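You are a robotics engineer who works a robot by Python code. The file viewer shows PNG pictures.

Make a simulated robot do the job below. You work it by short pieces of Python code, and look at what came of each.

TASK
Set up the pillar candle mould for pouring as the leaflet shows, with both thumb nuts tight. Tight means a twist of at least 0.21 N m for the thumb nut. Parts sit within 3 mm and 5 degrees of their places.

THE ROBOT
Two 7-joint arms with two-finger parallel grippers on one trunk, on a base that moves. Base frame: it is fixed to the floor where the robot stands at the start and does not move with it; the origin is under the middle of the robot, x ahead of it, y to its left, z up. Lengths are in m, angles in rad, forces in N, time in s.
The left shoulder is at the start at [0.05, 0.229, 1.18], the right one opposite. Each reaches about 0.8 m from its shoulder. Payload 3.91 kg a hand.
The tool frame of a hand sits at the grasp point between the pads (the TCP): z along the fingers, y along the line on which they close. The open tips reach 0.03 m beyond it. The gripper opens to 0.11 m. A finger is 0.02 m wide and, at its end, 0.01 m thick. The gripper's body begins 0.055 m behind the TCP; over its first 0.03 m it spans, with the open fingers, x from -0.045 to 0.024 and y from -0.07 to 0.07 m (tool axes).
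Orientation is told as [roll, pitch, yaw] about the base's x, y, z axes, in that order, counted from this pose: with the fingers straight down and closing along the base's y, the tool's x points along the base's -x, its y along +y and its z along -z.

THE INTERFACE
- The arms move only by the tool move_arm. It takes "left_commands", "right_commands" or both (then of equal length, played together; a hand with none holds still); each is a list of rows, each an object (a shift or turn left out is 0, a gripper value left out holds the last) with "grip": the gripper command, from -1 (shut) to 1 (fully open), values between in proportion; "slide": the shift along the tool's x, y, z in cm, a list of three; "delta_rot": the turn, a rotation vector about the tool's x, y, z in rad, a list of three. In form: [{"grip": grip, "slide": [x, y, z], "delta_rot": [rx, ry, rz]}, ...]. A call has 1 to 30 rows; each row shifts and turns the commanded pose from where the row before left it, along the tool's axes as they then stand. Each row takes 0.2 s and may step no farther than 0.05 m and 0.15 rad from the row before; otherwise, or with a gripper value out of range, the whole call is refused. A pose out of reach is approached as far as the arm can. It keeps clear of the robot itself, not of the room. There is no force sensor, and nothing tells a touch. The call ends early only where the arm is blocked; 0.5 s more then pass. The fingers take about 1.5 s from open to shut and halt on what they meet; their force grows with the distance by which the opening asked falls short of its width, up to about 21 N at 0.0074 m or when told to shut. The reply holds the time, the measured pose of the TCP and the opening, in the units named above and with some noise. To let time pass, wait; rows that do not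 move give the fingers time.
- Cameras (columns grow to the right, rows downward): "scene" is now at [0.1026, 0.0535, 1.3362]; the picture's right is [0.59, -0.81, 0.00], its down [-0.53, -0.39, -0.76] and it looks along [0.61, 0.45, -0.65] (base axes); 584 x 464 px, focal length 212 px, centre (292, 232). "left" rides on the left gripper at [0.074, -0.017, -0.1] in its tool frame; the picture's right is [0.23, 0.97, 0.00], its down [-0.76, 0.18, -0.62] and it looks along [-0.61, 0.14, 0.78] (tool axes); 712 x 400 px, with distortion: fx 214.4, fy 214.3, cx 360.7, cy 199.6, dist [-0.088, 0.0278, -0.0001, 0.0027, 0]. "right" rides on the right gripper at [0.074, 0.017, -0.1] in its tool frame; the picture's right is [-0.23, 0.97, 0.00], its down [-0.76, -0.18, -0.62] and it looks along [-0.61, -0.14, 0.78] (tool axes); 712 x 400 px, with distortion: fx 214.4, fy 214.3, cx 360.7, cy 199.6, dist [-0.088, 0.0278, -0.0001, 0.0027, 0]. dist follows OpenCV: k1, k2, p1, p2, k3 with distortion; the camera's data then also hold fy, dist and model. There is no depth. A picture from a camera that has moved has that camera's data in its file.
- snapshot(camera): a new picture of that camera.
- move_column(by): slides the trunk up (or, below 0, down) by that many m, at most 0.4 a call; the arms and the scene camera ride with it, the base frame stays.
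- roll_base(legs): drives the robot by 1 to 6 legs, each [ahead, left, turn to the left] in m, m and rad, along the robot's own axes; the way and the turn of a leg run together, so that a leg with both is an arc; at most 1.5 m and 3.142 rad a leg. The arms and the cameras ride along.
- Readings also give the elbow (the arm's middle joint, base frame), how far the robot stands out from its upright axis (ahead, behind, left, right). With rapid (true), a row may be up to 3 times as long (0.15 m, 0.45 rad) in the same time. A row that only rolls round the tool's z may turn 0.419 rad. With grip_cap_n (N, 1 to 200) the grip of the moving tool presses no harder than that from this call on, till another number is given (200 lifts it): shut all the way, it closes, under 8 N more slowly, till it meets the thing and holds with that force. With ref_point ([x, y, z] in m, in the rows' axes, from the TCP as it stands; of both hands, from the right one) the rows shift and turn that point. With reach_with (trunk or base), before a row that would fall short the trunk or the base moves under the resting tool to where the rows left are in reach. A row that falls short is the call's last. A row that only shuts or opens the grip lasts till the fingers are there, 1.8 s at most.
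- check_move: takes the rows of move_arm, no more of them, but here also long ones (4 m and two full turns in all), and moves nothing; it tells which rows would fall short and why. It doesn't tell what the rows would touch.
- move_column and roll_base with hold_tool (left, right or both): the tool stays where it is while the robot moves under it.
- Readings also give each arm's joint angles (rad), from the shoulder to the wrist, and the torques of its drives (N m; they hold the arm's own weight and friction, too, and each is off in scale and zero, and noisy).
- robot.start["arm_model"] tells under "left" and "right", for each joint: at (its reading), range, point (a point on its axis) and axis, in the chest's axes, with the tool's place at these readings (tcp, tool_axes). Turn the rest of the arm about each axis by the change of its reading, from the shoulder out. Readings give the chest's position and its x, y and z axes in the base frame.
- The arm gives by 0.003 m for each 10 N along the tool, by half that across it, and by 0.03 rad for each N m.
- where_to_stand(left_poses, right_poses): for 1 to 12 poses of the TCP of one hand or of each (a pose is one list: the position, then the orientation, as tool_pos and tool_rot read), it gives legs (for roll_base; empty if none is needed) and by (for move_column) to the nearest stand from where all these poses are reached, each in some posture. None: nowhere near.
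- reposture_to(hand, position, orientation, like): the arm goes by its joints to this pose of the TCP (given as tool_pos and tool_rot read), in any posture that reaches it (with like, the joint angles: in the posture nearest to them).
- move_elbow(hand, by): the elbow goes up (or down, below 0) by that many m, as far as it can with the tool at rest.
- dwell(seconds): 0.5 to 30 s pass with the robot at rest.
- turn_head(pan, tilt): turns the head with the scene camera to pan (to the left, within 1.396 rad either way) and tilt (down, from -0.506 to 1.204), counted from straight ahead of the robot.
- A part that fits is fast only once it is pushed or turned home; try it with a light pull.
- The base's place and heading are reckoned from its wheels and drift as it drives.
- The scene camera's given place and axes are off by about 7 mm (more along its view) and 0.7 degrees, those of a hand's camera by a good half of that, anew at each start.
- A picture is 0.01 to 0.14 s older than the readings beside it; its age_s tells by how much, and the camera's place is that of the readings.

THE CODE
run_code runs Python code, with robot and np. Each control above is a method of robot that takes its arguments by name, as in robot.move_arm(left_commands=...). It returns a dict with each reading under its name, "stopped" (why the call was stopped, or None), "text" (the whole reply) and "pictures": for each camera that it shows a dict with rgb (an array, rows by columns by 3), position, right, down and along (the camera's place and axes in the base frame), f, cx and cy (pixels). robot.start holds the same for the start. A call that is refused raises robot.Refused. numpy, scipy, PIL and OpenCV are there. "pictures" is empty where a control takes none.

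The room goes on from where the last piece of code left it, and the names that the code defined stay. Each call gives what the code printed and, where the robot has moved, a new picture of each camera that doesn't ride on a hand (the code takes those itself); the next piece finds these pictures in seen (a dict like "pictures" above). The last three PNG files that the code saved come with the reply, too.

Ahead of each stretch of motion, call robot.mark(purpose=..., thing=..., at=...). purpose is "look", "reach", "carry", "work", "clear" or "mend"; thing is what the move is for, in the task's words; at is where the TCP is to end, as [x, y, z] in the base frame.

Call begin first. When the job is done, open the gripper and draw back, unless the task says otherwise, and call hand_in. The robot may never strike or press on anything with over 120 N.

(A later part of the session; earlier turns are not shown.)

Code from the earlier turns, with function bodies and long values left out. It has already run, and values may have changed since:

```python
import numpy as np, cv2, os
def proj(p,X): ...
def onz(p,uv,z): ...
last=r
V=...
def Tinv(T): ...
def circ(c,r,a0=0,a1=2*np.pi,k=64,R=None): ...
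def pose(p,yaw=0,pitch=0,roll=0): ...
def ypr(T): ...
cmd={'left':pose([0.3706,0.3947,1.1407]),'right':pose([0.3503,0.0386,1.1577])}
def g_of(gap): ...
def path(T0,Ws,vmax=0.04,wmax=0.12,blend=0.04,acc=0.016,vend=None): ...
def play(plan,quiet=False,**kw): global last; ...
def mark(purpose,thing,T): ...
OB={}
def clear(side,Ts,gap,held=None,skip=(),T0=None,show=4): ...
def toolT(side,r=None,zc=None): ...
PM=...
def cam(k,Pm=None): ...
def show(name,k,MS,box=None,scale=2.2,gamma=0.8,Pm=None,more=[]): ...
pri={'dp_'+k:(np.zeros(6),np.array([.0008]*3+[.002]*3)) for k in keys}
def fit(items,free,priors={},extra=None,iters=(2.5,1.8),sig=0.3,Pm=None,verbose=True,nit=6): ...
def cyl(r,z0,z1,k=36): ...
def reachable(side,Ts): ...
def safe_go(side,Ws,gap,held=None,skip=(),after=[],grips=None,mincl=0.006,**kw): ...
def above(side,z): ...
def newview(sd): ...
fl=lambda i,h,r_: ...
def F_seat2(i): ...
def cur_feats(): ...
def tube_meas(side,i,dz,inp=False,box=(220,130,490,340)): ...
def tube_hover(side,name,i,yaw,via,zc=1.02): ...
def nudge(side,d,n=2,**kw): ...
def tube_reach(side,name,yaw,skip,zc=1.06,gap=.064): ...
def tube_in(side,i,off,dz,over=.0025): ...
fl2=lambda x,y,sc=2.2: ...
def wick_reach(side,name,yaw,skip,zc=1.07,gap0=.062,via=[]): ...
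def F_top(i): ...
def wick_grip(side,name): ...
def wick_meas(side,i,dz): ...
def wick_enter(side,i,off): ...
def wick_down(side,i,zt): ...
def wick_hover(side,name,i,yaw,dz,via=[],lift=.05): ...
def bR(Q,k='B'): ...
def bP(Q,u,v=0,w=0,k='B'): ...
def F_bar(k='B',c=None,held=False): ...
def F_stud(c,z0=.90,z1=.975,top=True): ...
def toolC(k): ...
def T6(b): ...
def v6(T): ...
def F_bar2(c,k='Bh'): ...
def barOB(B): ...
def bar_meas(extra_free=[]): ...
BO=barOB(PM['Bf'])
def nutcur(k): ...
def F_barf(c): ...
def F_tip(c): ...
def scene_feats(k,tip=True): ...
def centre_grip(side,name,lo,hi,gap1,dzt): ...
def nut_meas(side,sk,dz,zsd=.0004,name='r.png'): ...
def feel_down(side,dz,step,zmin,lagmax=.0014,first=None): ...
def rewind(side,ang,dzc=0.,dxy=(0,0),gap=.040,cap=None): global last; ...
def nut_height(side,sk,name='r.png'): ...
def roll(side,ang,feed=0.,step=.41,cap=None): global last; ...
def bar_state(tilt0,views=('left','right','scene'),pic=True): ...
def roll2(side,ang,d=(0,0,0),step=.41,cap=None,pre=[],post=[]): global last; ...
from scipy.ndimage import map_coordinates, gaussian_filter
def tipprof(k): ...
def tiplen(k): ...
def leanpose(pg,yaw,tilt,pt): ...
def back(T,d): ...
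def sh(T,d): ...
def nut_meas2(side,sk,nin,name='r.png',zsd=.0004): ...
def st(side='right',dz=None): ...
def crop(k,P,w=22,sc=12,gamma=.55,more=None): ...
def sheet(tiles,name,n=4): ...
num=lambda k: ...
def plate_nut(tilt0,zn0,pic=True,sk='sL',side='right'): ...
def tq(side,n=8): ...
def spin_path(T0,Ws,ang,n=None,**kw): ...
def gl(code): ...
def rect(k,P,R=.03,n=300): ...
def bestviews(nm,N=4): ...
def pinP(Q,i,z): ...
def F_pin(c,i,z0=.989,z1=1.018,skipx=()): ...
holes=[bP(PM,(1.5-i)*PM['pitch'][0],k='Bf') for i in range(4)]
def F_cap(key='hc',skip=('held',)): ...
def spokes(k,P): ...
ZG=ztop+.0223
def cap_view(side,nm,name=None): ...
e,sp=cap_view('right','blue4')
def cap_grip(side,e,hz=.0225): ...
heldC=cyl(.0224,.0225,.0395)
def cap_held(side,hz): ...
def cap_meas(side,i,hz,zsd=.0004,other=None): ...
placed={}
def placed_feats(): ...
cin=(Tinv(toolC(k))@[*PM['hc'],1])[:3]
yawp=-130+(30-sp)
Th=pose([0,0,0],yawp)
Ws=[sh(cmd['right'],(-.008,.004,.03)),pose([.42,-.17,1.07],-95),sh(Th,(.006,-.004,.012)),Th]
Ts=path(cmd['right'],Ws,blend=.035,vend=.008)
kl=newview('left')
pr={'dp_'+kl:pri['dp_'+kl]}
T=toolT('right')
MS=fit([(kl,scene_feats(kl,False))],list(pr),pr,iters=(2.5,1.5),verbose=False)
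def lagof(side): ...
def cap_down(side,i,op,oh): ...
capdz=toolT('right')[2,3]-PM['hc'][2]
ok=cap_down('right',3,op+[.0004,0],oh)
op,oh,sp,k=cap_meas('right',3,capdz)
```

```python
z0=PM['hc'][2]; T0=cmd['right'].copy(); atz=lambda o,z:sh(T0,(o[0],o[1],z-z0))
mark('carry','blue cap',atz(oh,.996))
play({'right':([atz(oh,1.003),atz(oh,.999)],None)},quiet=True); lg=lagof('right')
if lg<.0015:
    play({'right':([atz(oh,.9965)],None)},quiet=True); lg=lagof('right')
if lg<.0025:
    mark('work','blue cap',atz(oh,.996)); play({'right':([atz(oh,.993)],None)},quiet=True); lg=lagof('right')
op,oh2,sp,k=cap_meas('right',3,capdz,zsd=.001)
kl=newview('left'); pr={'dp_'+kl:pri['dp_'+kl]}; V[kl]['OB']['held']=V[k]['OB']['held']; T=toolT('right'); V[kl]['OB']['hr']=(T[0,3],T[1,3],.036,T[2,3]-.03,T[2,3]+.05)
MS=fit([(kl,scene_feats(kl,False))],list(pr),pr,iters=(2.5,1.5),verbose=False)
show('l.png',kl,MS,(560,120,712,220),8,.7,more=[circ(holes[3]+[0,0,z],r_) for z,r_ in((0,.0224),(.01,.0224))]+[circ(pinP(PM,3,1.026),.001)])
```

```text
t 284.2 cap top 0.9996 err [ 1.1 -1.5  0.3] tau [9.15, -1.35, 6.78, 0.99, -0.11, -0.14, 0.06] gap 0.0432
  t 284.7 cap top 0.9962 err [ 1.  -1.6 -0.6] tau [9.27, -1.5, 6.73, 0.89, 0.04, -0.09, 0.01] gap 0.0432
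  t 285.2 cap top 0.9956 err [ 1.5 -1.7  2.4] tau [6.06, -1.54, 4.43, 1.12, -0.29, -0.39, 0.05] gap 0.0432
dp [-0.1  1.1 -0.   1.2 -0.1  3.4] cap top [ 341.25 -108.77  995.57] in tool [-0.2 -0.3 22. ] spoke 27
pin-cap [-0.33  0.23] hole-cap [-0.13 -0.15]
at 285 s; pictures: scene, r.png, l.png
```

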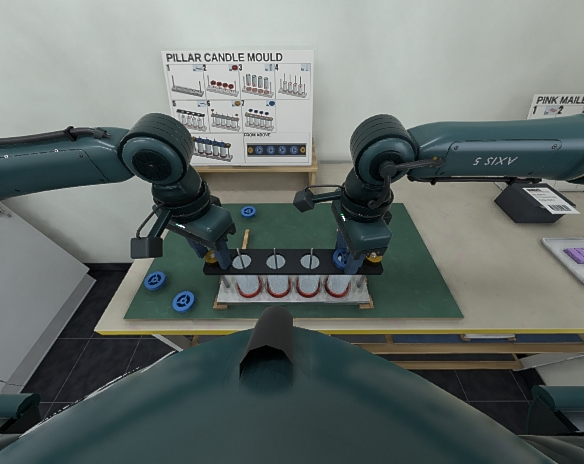

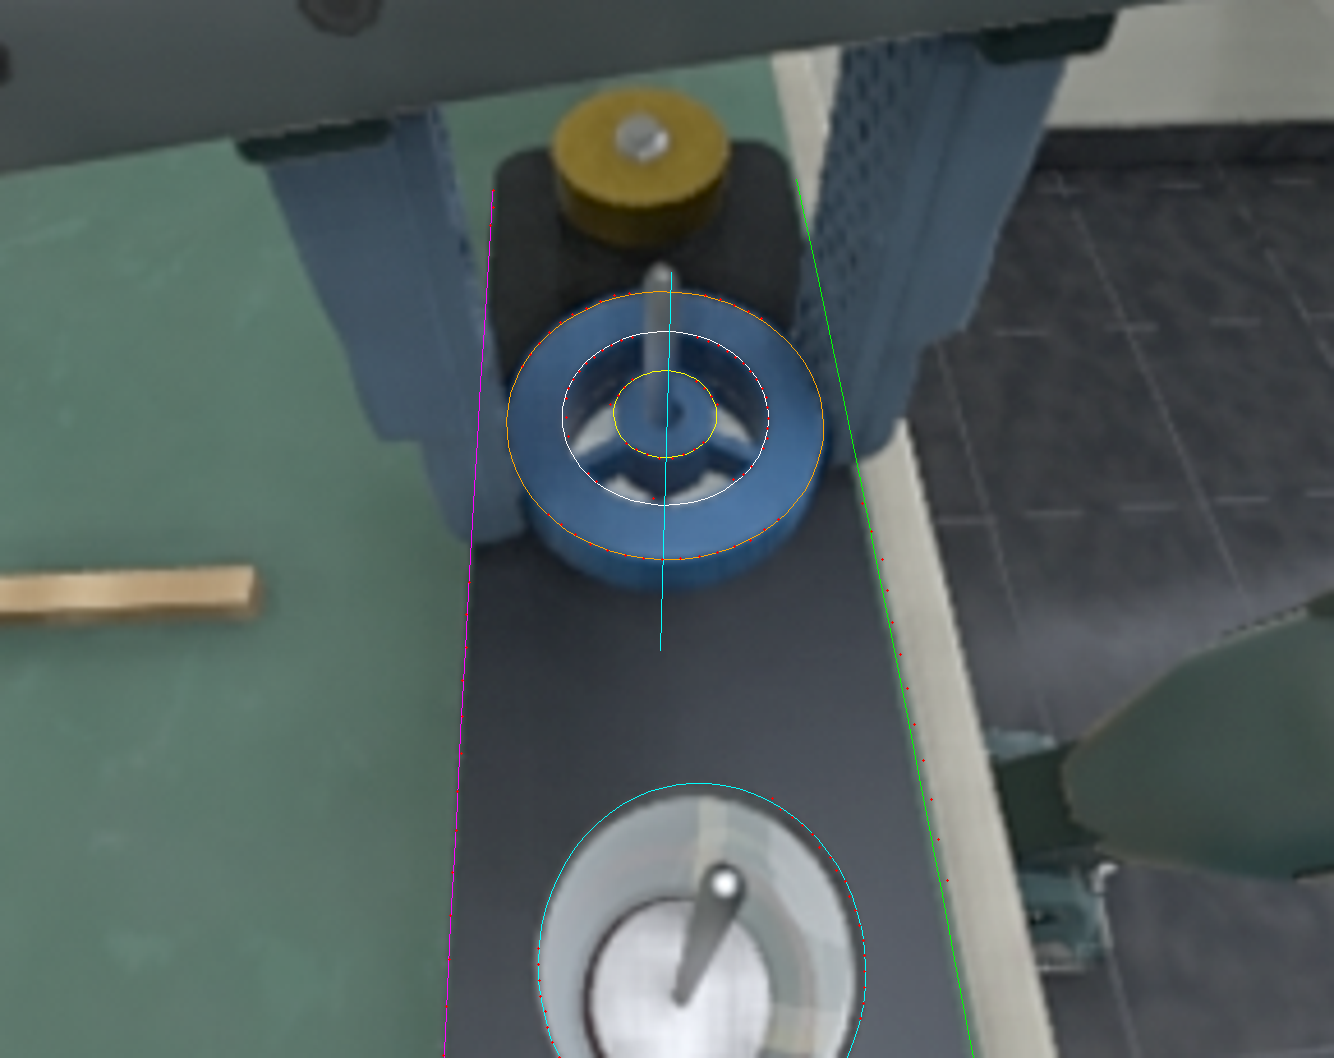

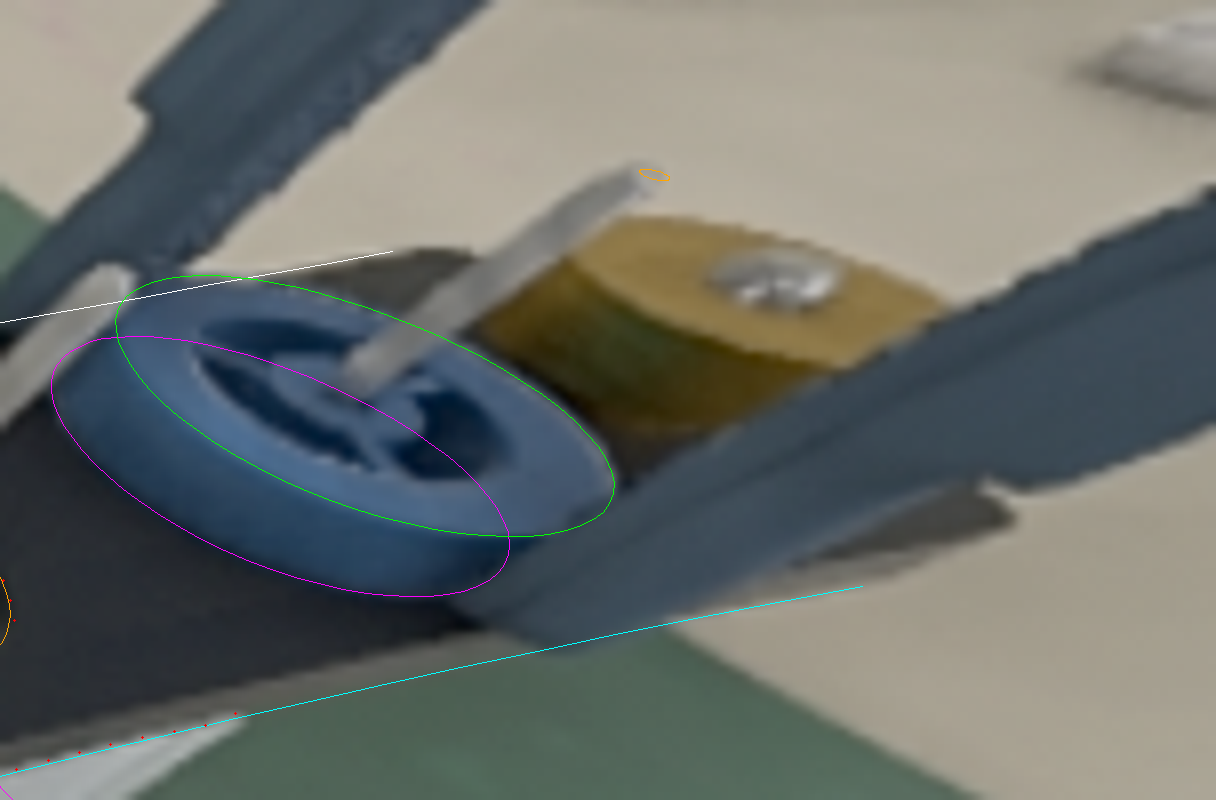

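```python
def cap_done(side,i):
    PM['cap%d'%i]=np.array([*holes[i][:2],.996]); placed[i]=1; OB['cap%d'%i]=(*holes[i][:2],.0226,.985,.9962)
    T=above(side,1.075); mark('clear','blue cap',T)
    T1=sh(cmd[side],(0,0,.0028)); play({side:([T1,T1.copy()],[None,g_of(.058)])},quiet=True)
cap_done('right',3)
Tpark=pose([.36,-.36,1.09],-50); mark('clear','blue cap',Tpark)
safe_go('right',[above('right',1.085),Tpark],.058,skip=('cap3',)+tuple(BO),mincl=.004,blend=.025)
def cap_reach(side,nm,yaw,via,gap0):
    Tg=pose([PM[nm][0]+.0005,PM[nm][1],ZG+.0007],yaw)
    Ts=path(cmd[side],via+[sh(Tg,(0,0,.045)),Tg],blend=.03,vend=.008); N=len(Ts)
    c1=clear(side,Ts[:3],gap0,skip=('studL',)+tuple(BO),show=3); c2=clear(side,Ts[3:],.062,T0=Ts[2],show=4); assert reachable(side,Ts) and c1>.003 and c2>.004
    mark('reach','blue cap',Tg); play({side:(Ts,[None]*3+list(np.linspace(g_of(gap0),g_of(.062),4))[1:]+[None]*(N-6))})
    return cap_view(side,nm)
e,sp=cap_reach('left','blue2',-8,[above('left',1.055),pose([.352,.25,1.045],-14)],.044)
```

```text
clearance mm [('t3', np.float64(15.5)), ('w3', np.float64(26.0)), ('nR', np.float64(30.9)), ('t2', np.float64(35.5))]
right t 288.4 cmd [ 0.36 -0.36  1.09] [  0.   0. -50.] | meas [ 3.  -2.6 -0.8] [ 6. -2.  3.] | fk [ 1.9 -2.6 -0.9] [5. 0. 2.] zc 1.1842 
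   gap 0.0582 q [1.768, 1.379, -1.464, 2.04, -1.393, 1.817, -1.585] tau [5.86, -3.17, 6.71, 0.93, -0.07, 0.0, 0.06]
clearance mm [('nL', np.float64(6.0)), ('w0', np.float64(12.7)), ('t0', np.float64(17.2))]
clearance mm [('blue2', np.float64(9.0)), ('nL', np.float64(18.4)), ('studL', np.float64(23.8)), ('bar43', np.float64(33.5))]
left t 290.9 cmd [0.3605 0.3179 0.8993] [ 0.  0. -8.] | meas [-0.9 -0.6 -0.4] [ 2.  3. -5.] | fk [-1.2 -0.3 -0.2] [ 2.  4. -7.] zc 1.1842 
   gap 0.0628 q [1.304, 1.295, -1.604, 2.1, 1.36, -1.363, 0.682] tau [7.57, 1.35, 4.92, 2.04, 0.21, -0.07, 0.0]
hc [360.7  317.86 876.35] +- [0.21 0.07 0.32]
cap top in tool [-1.3774  0.3509 22.6953] spoke 6
at 291 s; pictures: scene, l.png
```

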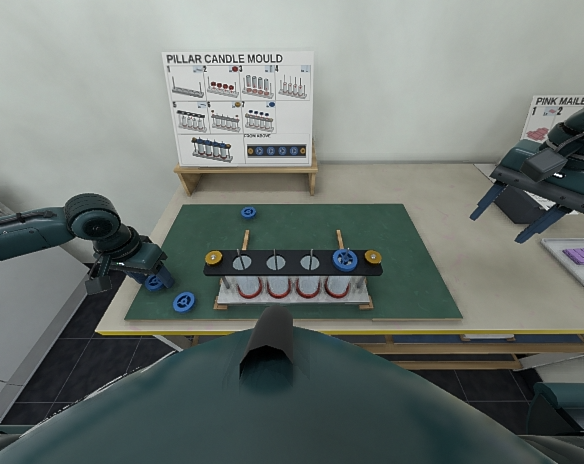

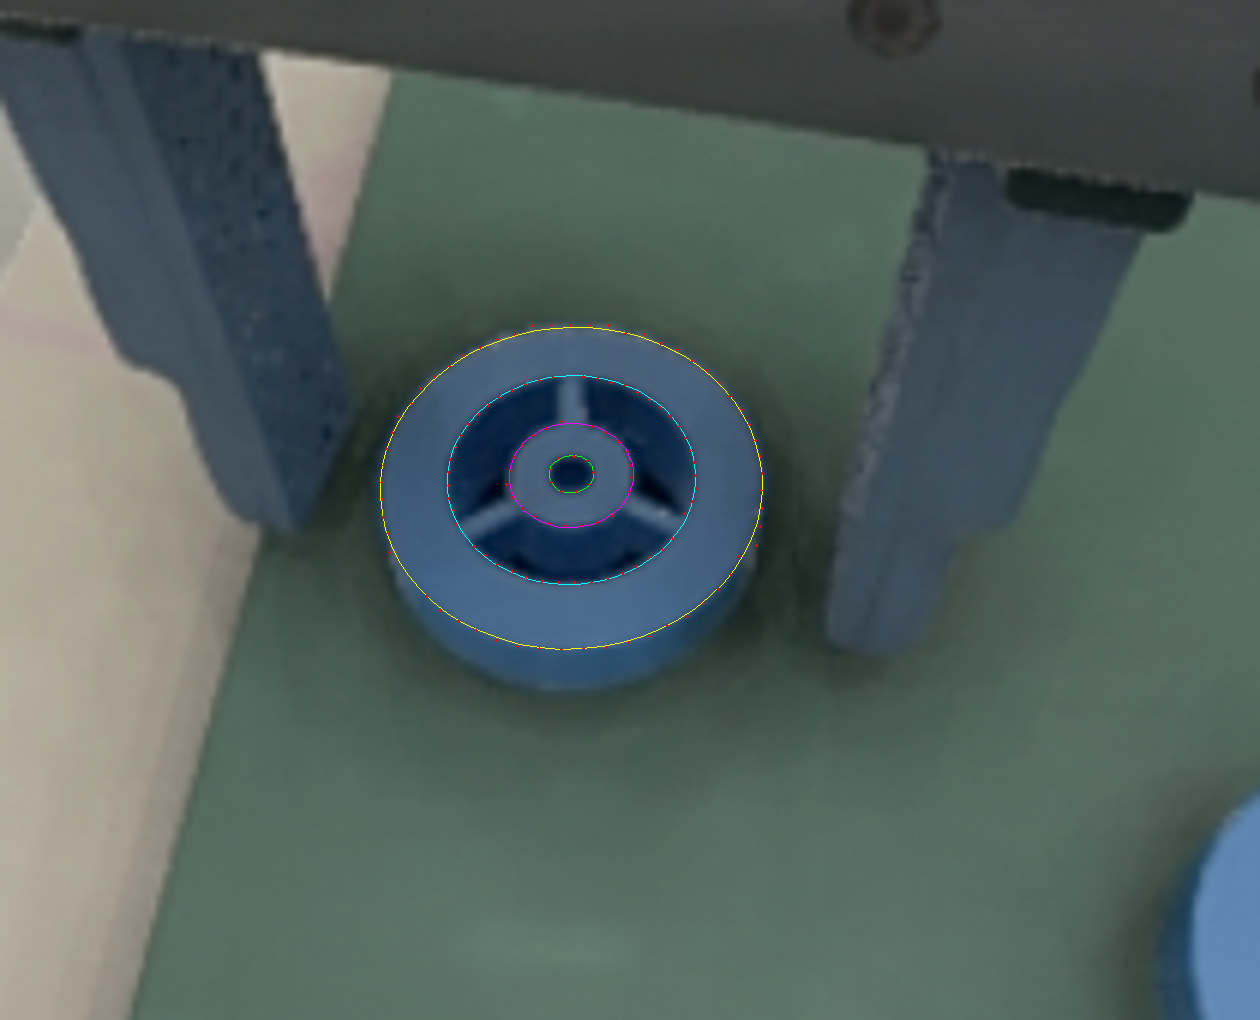

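```python
heldC=np.vstack([cyl(.0224,.0225,.0325)]+[circ([0,0,.0385],r_,k=24) for r_ in(.001,.005,.009,.013,.0178)])
def cap_take(side,nm,e,i,yawmid,viaf):
    cap_grip(side,e)
    k=newview(side); pr={'hc':(PM['hc'].copy(),np.array([.003,.003,.0003]))}
    fit([(k,F_cap('hc',(nm,)))],list(pr),pr,iters=(3,2,1.5),verbose=False); cin=(Tinv(toolC(k))@[*PM['hc'],1])[:3]; sp=spokes(k,PM['hc']); OB.pop(nm)
    yp=ypr(V[k]['Tfk'])[2]+30-sp; yp+=120*round((yawmid-yp)/120); print('in tool',cin*1e3,'spoke',sp,'place yaw',yp)
    Th=pose([0,0,0],yp); Th[:3,3]=np.array([*PM['p%d'%i],1.048])-Th[:3,:3]@cin+[.0003,0,.0005]
    Ts=path(cmd[side],viaf(Th,yp)+[Th],blend=.035,vend=.008); c1=clear(side,Ts,.045,held=heldC,show=5); c2=clear(side,Ts[:-3],.045,held=heldC,show=3)
    assert reachable(side,Ts) and c1>.003 and c2>.01
    mark('carry','blue cap',sh(Th,(0,0,-.052))); play({side:(Ts,None)})
    return cin,cap_meas(side,i,cin[2])
cin,(op,oh,sp,k)=cap_take('left','blue2',e,1,-90,lambda Th,yp:[sh(cmd['left'],(0,-.005,.06)),pose([.36,.21,1.085],-60),sh(Th,(0,.006,.018))])
```

```text
left t 292.2 cmd [0.3605 0.3179 0.8993] [ 0.  0. -8.] | meas [-0.8 -1.2 -0.4] [ 2.  3. -5.] | fk [-0.7 -0.9 -0.4] [ 2.  3. -7.] zc 1.1842 
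   gap 0.0427 q [1.302, 1.293, -1.602, 2.1, 1.358, -1.363, 0.684] tau [7.47, 1.57, 4.93, 1.99, 0.21, -0.08, -0.05]
in tool [-1.0707 -0.0284 22.4636] spoke 6 place yaw -104.40008914506197
clearance mm [('w1', np.float64(5.5)), ('w0', np.float64(21.9)), ('studL', np.float64(42.8)), ('blue1', np.float64(43.7)), ('w2', np.float64(45.0))]
clearance mm [('w0', np.float64(21.9)), ('w1', np.float64(31.5)), ('studL', np.float64(42.8))]
left t 296.5 cmd [0.3412 0.0237 1.071 ] [   0.     0.  -104.4] | meas [-0.5 -1.5 -0.1] [-1. -4.  3.] | fk [-1.1 -1.1 -0.2] [-2. -3.  3.] zc 1.1827 
   gap 0.0427 q [1.681, 0.37, -1.419, 1.997, 1.742, -1.7, -0.173] tau [11.17, -0.2, 5.13, -0.02, 0.14, 0.01, -0.02]
dp [ 1.3  0.5 -0.1 -2.2  3.1 -0.1] cap top [ 340.77   21.64 1048.4 ] in tool [-1.1 -0.  22.4] spoke 30
pin-cap [-0.14  1.02] hole-cap [0.13 1.27]
at 296 s; pictures: scene, l.png
```

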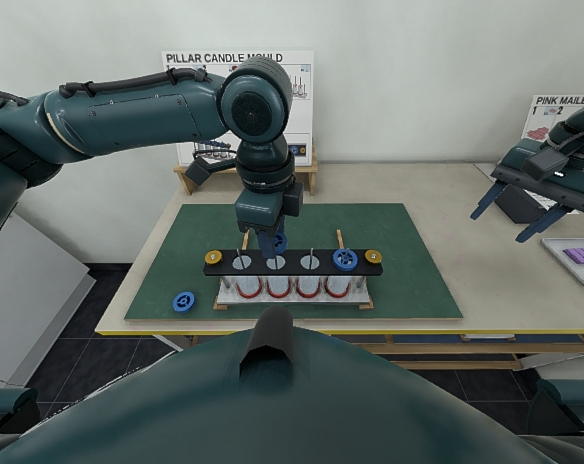

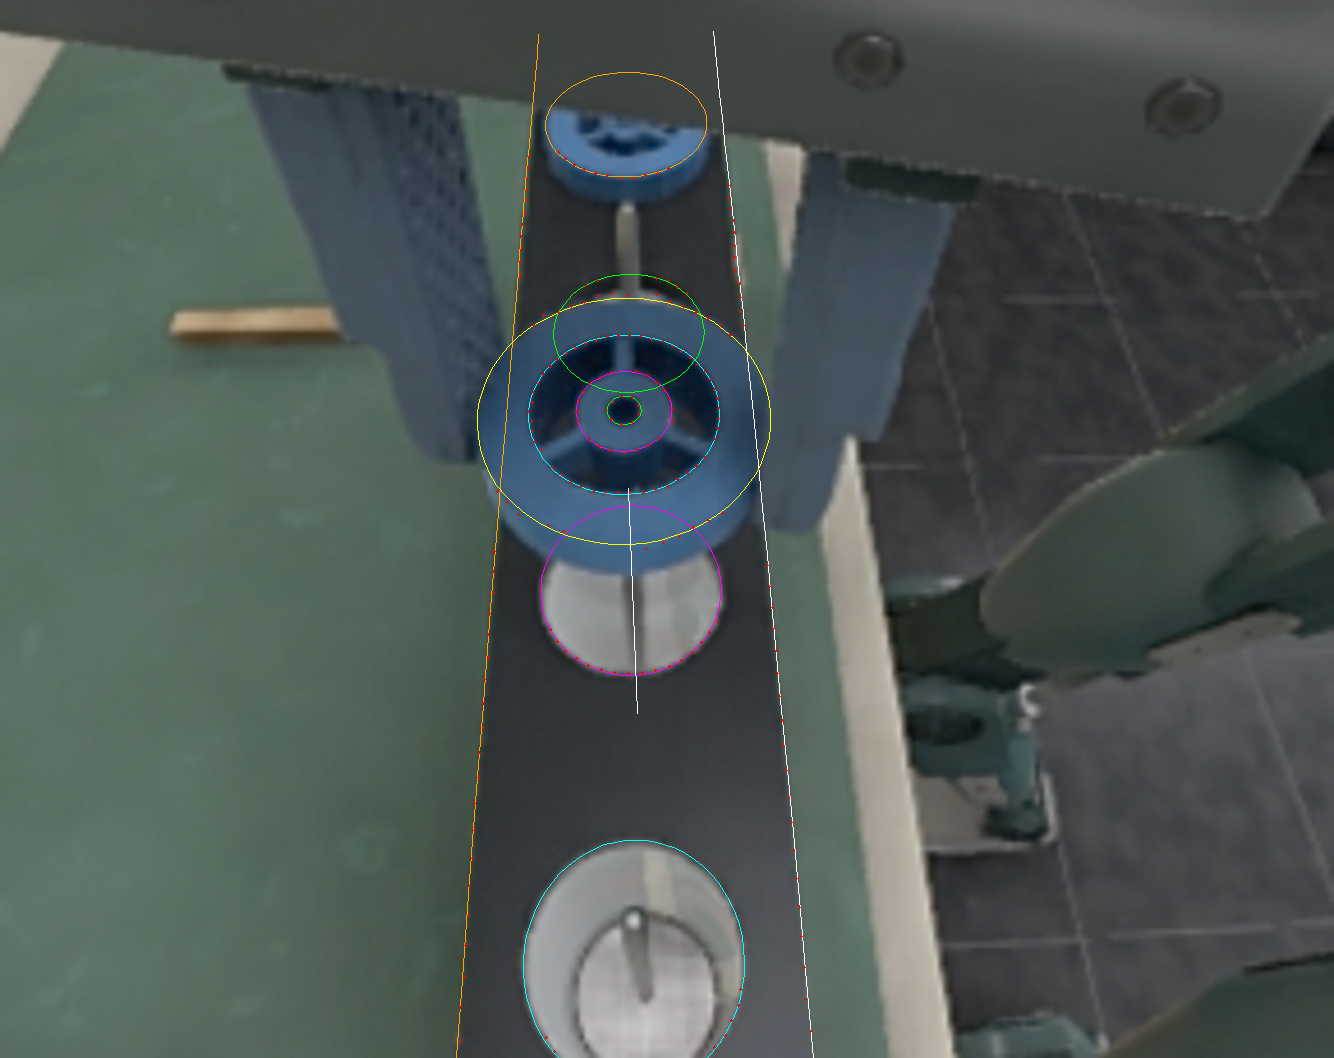

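```python
kk1=k
def cap_seat(side,i,op,oh):
    global capdz
    capdz=toolT(side)[2,3]-PM['hc'][2]
    mark('carry','blue cap',sh(cmd[side],(0,0,-.052)))
    assert cap_down(side,i,op,oh),'resistance on the way down'
    op,oh,sp,k=cap_meas(side,i,capdz); assert np.linalg.norm(oh)<.002
    z0=PM['hc'][2]; T0=cmd[side].copy(); atz=lambda z:sh(T0,(oh[0],oh[1],z-z0))
    play({side:([atz(1.003),atz(.9995),atz(.9965)],None)},quiet=True); lg=lagof(side); assert lg<.0016,'not in the hole'
    mark('work','blue cap',atz(.996)); play({side:([atz(.993)],None)},quiet=True); lagof(side)
    return cap_meas(side,i,capdz,zsd=.001)
res=cap_seat('left',1,op+[-.0002,0],oh)
```

```text
t 297.4 cap top 1.0344 err [-1.2 -0.8 -0.7] tau [11.13, 0.08, 5.06, 0.38, 0.1, -0.02, -0.13] gap 0.0427
  t 298.6 cap top 1.0037 err [-1.4 -0.6 -0.9] tau [10.95, -1.12, 5.14, 0.36, 0.18, -0.06, -0.05] gap 0.0427
dp [ 1.1  1.4  0.2 -3.2  4.1 -0.7] cap top [ 340.2    24.3  1004.04] in tool [-1.1 -0.  22.5] spoke 35
pin-cap [ 0.43 -1.64] hole-cap [ 0.7  -1.39]
  t 299.6 cap top 0.9967 err [-1.7 -0.3 -0.4] tau [10.8, -0.87, 5.22, 0.96, 0.12, 0.0, -0.04] gap 0.0427
  t 300.0 cap top 0.9959 err [-1.4 -0.   2.3] tau [8.95, -1.02, 3.01, 0.49, 0.01, 0.02, -0.08] gap 0.0427
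dp [ 1.1  0.5  0.3 -3.9  5.3  0.1] cap top [340.94  22.76 996.71] in tool [-0.9 -0.1 22.2] spoke 35
pin-cap [-0.31 -0.11] hole-cap [-0.04  0.15]
at 300 s; pictures: scene, l.png
```

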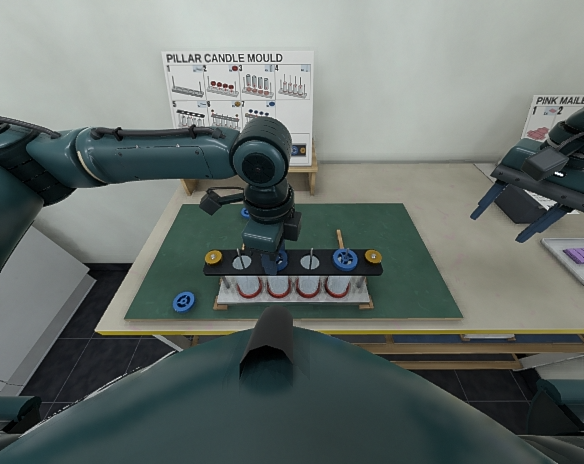

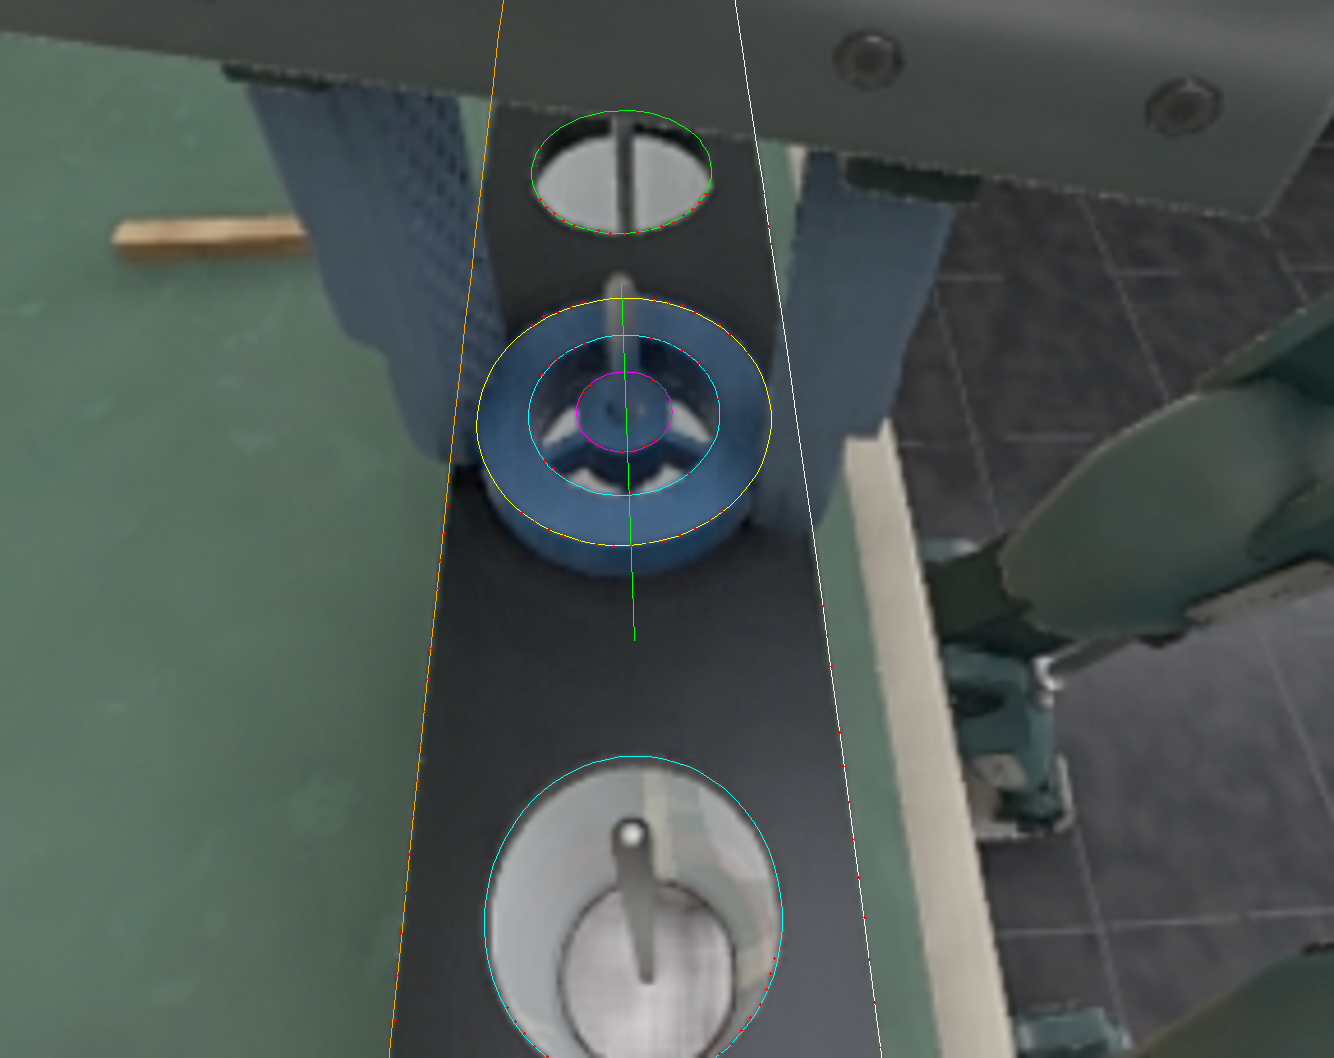

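```python
def tip_xy(k,i):
    c=cam(k); u,v=proj(c,np.array([pinP(PM,i,1.026)]))[0]; I=V[k]['rgb'].astype(float).mean(2); u0,v0=int(round(u)),int(round(v))
    sub=gaussian_filter(I,.7)[v0-3:v0+4,u0-3:u0+4]-gaussian_filter(I,2.)[v0-3:v0+4,u0-3:u0+4]; j=np.unravel_index(sub.argmax(),sub.shape); uc,vc=u0-3+j[1],v0-3+j[0]
    s_=I[vc-2:vc+3,uc-2:uc+3]; w_=np.clip(s_-(s_.max()+s_.min())/2,0,None); yy,xx=np.mgrid[vc-2:vc+3,uc-2:uc+3]
    return onz(c,[(w_*xx).sum()/w_.sum(),(w_*yy).sum()/w_.sum()],1.026)
print([np.round(tip_xy(k_,0)*1e3,1) for k_ in(kk1,res[3])],PM['p0']*1e3)
print([np.round(tip_xy(k_,2)*1e3,1) for k_ in V if k_[0]=='R' and num(k_)>134 and abs(cam(k_)['position'][1]+.035)<.02],PM['p2']*1e3)
cap_done('left',1)
e,sp=cap_reach('left','blue1',-112,[above('left',1.082),pose([.325,.20,1.078],-110),pose([.310,.238,1.0],-112)],.058)
```

```text
[array([ 340.1,   88. , 1026. ]), array([ 340.2,   87.8, 1026. ])] [340.4503  88.0786]
[array([ 340.6,  -44.6, 1026. ]), array([ 340.5,  -44.3, 1026. ]), array([ 340.8,  -44.4, 1026. ])] [340.6654 -44.806 ]
clearance mm [('cap1', np.float64(5.5)), ('t1', np.float64(16.2)), ('w1', np.float64(26.2))]
clearance mm [('blue1', np.float64(8.6)), ('bar43', np.float64(11.5)), ('bar42', np.float64(13.6)), ('nL', np.float64(15.1))]
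left t 303.7 cmd [0.3088 0.2321 0.8993] [   0.    0. -112.] | meas [-1.1 -0.3 -0.7] [-4.  4. -0.] | fk [-1.4 -0.1 -0.2] [-2.  4.  3.] zc 1.1829 
   gap 0.0617 q [1.239, 1.154, -1.587, 2.335, 1.255, -1.435, -0.749] tau [7.76, 0.82, 4.3, 2.44, 0.17, -0.1, -0.02]
hc [307.82 231.94 875.87] +- [0.06 0.21 0.32]
cap top in tool [ 0.2438  0.4599 23.2071] spoke -12
at 304 s; pictures: scene, l.png
```

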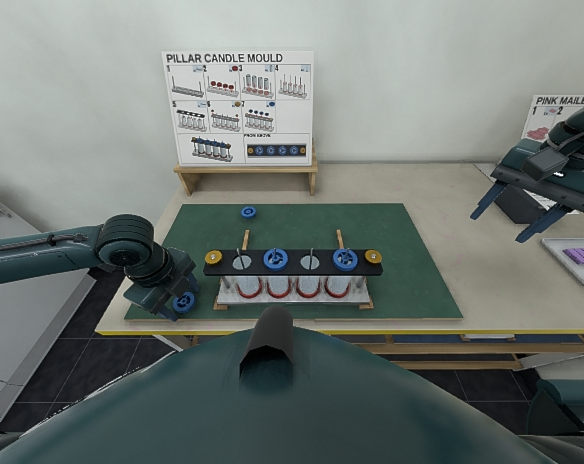

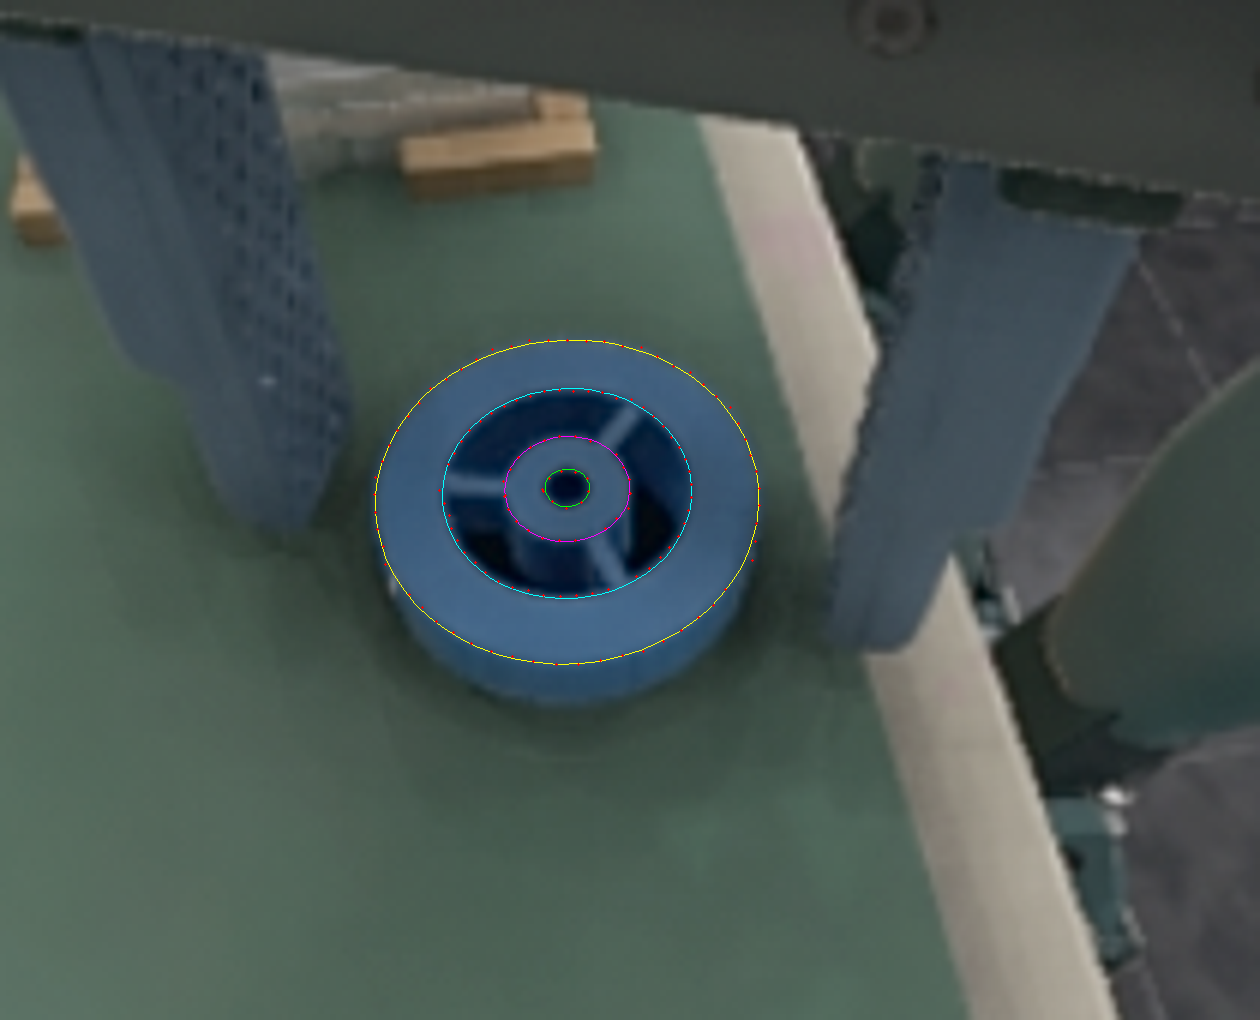

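```python
PM['p0']=np.array([.3402,.0879]); PM['p2']=np.array([.3406,-.0446])
cin,(op,oh,sp,k)=cap_take('left','blue1',e,0,-90,lambda Th,yp:[pose([.309,.238,1.0],-108),pose([.318,.205,1.078],-95),sh(Th,(0,.006,.016))])
```

```text
left t 304.9 cmd [0.3097 0.2329 0.8986] [   0.    0. -112.] | meas [0.1 0.2 0.1] [-5.  2. -0.] | fk [-1.6 -0.2 -0.3] [-2.  3.  1.] zc 1.1829 
   gap 0.0433 q [1.237, 1.155, -1.587, 2.332, 1.253, -1.433, -0.754] tau [7.26, 1.1, 4.11, 2.42, 0.17, -0.07, -0.06]
in tool [-0.9473 -0.0161 22.4665] spoke -13 place yaw -68.94141634876732
clearance mm [('w0', np.float64(5.5)), ('bar43', np.float64(12.2)), ('bar42', np.float64(15.0)), ('nL', np.float64(16.4)), ('bar41', np.float64(26.3))]
clearance mm [('bar43', np.float64(12.2)), ('bar42', np.float64(15.0)), ('nL', np.float64(16.4))]
left t 307.5 cmd [0.3402 0.0888 1.071 ] [  0.    0.  -68.9] | meas [-0.4 -0.7  0.3] [ 0.  2. -3.] | fk [-1.7 -1.4  0.4] [-0.  1. -3.] zc 1.1801 
   gap 0.0433 q [1.695, 0.593, -1.414, 2.124, 1.78, -1.707, 0.347] tau [10.09, -0.98, 4.69, 0.09, 0.14, 0.04, -0.01]
dp [ 0.3  0.8 -0.2 -0.9  0.3  0.3] cap top [ 339.08   87.16 1048.62] in tool [-0.9  0.  22.6] spoke 30
pin-cap [1.12 0.74] hole-cap [1.71 1.67]
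at 308 s; pictures: scene, l.png
```

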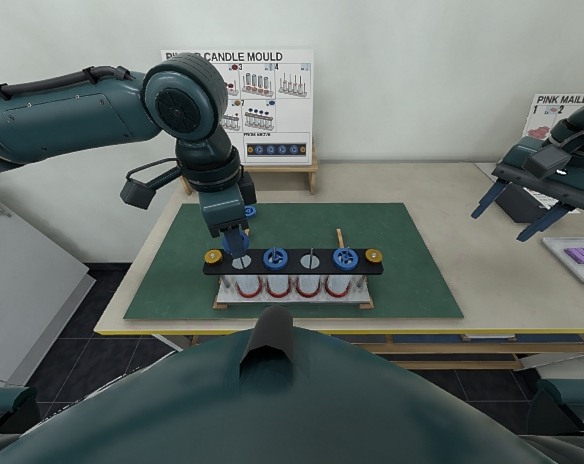

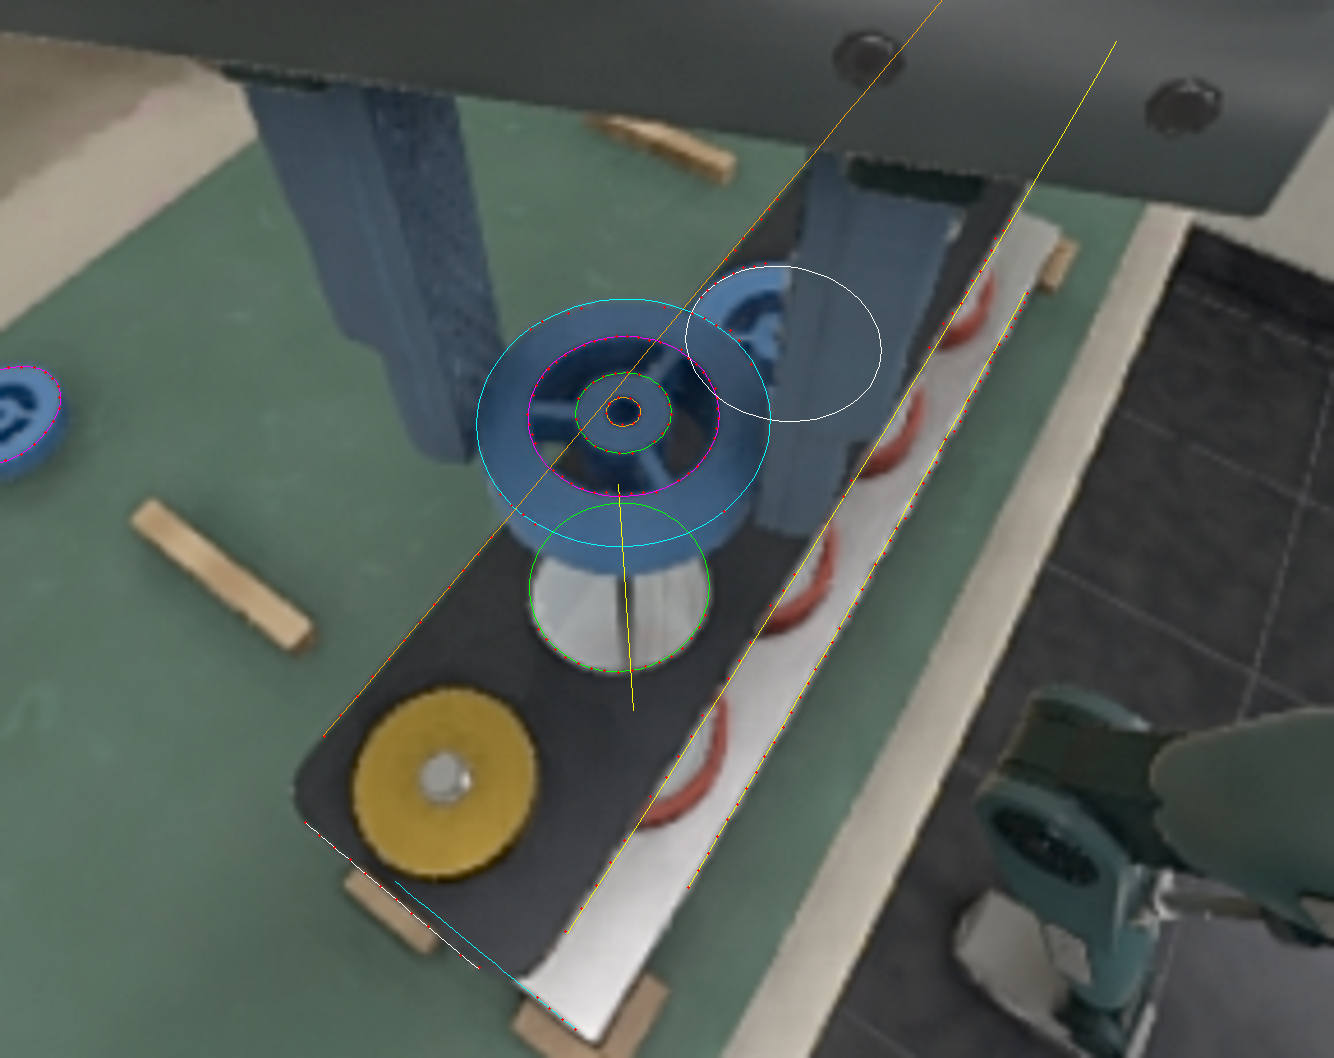

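```python
res=cap_seat('left',0,op-[.0002,.0003],oh-[.0002,.0004])
```

```text
t 308.5 cap top 1.0342 err [-1.3 -0.9 -0.5] tau [10.34, -0.99, 4.89, 0.09, 0.15, -0.01, -0.03] gap 0.0433
  t 309.8 cap top 1.0036 err [-1.1 -0.4 -0.5] tau [10.44, -0.88, 4.93, 0.51, 0.1, 0.0, -0.03] gap 0.0433
dp [ 0.1  0.4  0.4 -3.  -2.   0.9] cap top [ 341.34   88.57 1003.9 ] in tool [-1.3 -0.  23.1] spoke -49
pin-cap [-1.14 -0.67] hole-cap [-0.55  0.25]
  t 310.7 cap top 0.9960 err [-0.9 -0.9 -0.7] tau [10.36, -0.32, 5.0, 0.8, 0.16, -0.01, -0.08] gap 0.0433
  t 311.1 cap top 0.9959 err [-0.3 -1.2  2.6] tau [7.94, -0.84, 2.88, 0.52, 0.06, 0.12, -0.1] gap 0.0433
dp [-0.3  0.8 -0.1 -2.   0.8  1.9] cap top [340.64  89.   996.34] in tool [-0.7 -0.1 22.2] spoke -49
pin-cap [-0.44 -1.1 ] hole-cap [ 0.15 -0.18]
at 311 s; pictures: scene, l.png
```

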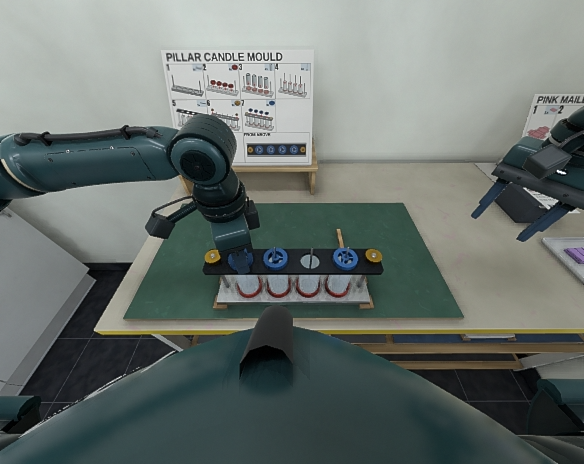

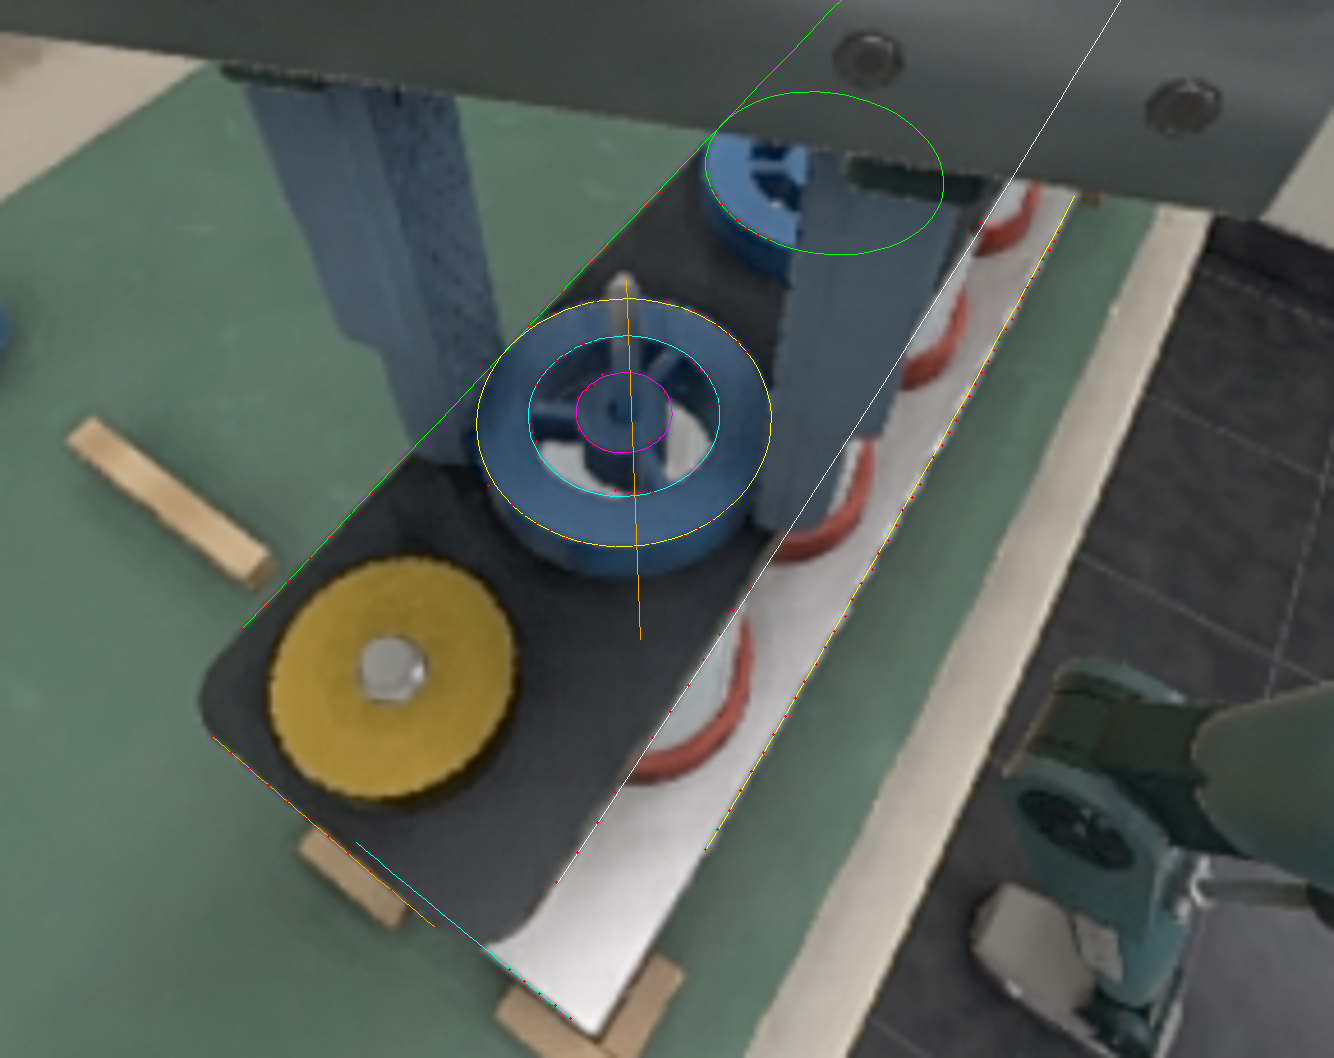

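```python
cap_done('left',0)
e,sp=cap_reach('left','blue3',-30,[above('left',1.078),pose([.42,.105,1.065],-56)],.058)
```

```text
clearance mm [('cap0', np.float64(5.6)), ('t0', np.float64(15.4)), ('w0', np.float64(16.1))]
clearance mm [('blue3', np.float64(8.8)), ('w0', np.float64(13.7)), ('cap0', np.float64(38.0)), ('bar35', np.float64(45.7))]
left t 314.8 cmd [0.5989 0.1286 0.8993] [  0.   0. -30.] | meas [-0.7  0.2 -1.6] [-2.  6. -2.] | fk [-1.  -0.3 -2. ] [-2.  5. -3.] zc 1.1807 
   gap 0.062 q [1.408, 0.267, -1.583, 0.897, 1.487, -1.433, 0.11] tau [15.91, -0.22, 3.85, 1.53, 0.13, 0.01, -0.05]
hc [599.18 128.39 876.1 ] +- [0.21 0.08 0.32]
cap top in tool [-1.105   0.8428 21.208 ] spoke -21
at 315 s; pictures: scene, l.png
```

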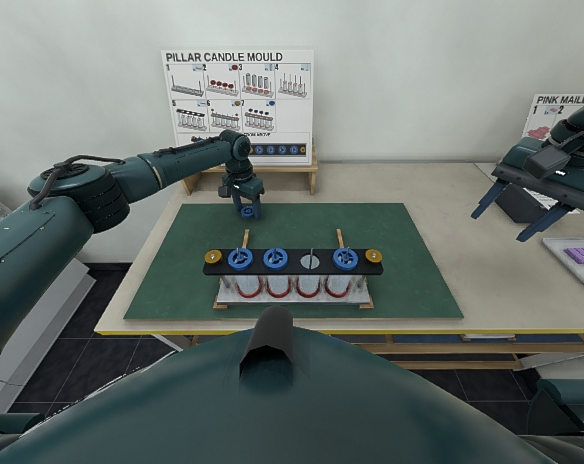

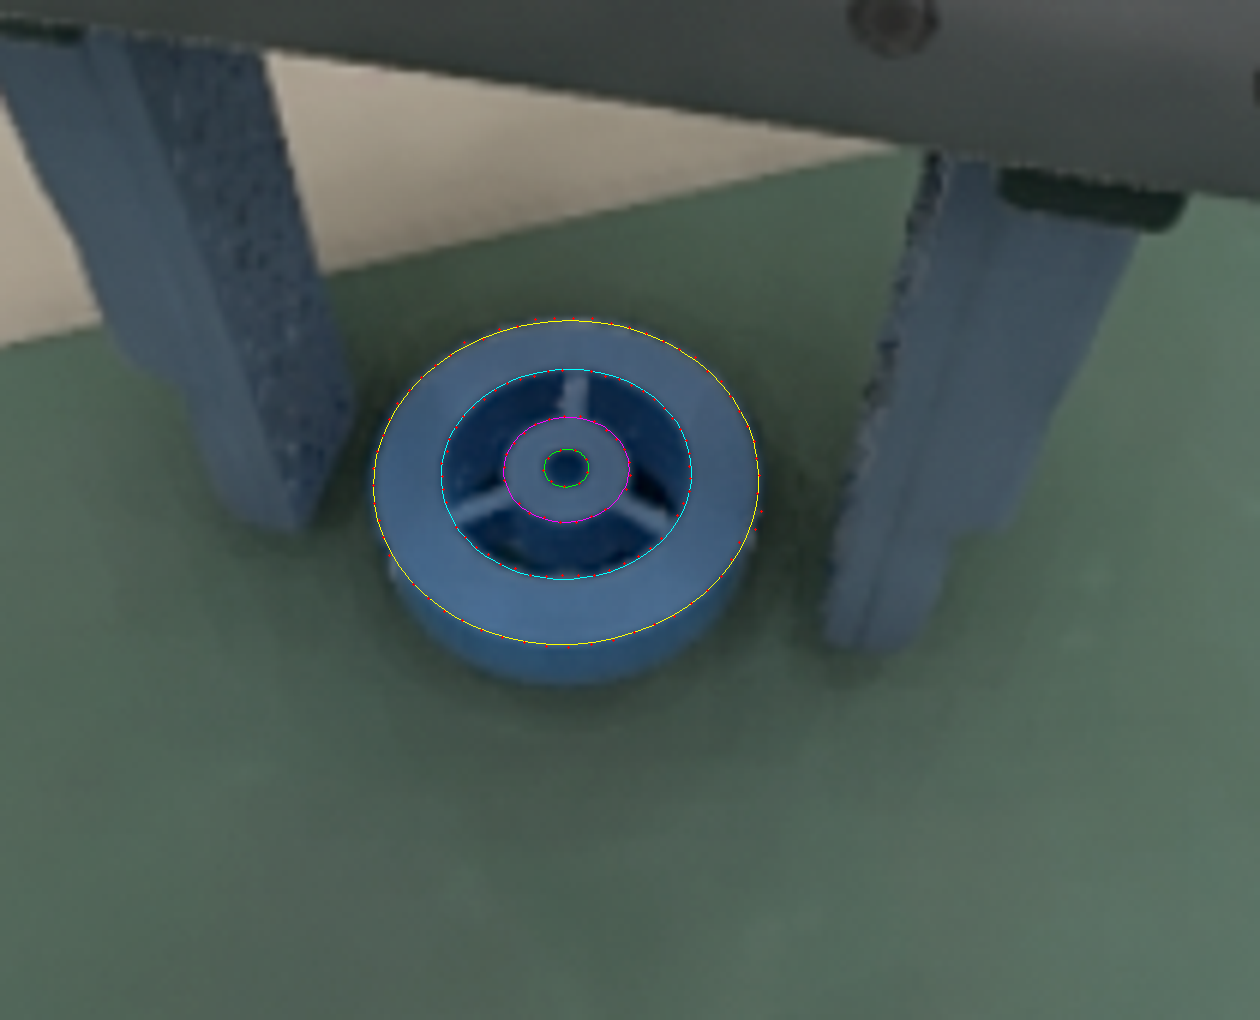

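```python
cin,(op,oh,sp,k)=cap_take('left','blue3',e,2,-90,lambda Th,yp:[sh(cmd['left'],(-.008,-.004,.05)),pose([.42,.0,1.08],-82),sh(Th,(.006,.003,.014))])
```

```text
left t 316.0 cmd [0.5996 0.1291 0.9006] [  0.   0. -30.] | meas [-0.7 -0.7  0.3] [-2.  4. -2.] | fk [-0.5 -0.3 -0.6] [-2.  3. -3.] zc 1.1807 
   gap 0.0435 q [1.412, 0.267, -1.581, 0.895, 1.487, -1.436, 0.108] tau [15.77, -1.06, 4.09, 1.45, 0.19, -0.05, -0.09]
in tool [-0.6396 -0.0297 23.7706] spoke -21 place yaw -99.14446200751033
clearance mm [('w2', np.float64(6.8)), ('w1', np.float64(40.4)), ('w3', np.float64(43.1)), ('cap3', np.float64(44.9)), ('cap1', np.float64(46.1))]
clearance mm [('w2', np.float64(31.6)), ('w1', np.float64(40.4)), ('cap1', np.float64(52.8))]
left t 319.3 cmd [ 0.341  -0.044   1.0723] [  0.    0.  -99.1] | meas [-0.8 -1.3  0.7] [1. 2. 0.] | fk [-0.6 -0.9  0.3] [2. 1. 3.] zc 1.1806 
   gap 0.0435 q [1.688, 0.145, -1.421, 1.813, 1.726, -1.705, -0.04] tau [11.29, 0.27, 5.56, 0.32, 0.19, -0.01, -0.04]
dp [-0.1  0.2  0.2  0.5 -0.1 -0.1] cap top [ 340.18  -45.34 1048.74] in tool [-0.7 -0.  24. ] spoke 30
pin-cap [0.42 0.74] hole-cap [0.83 2.34]
at 319 s; pictures: scene, l.png
```

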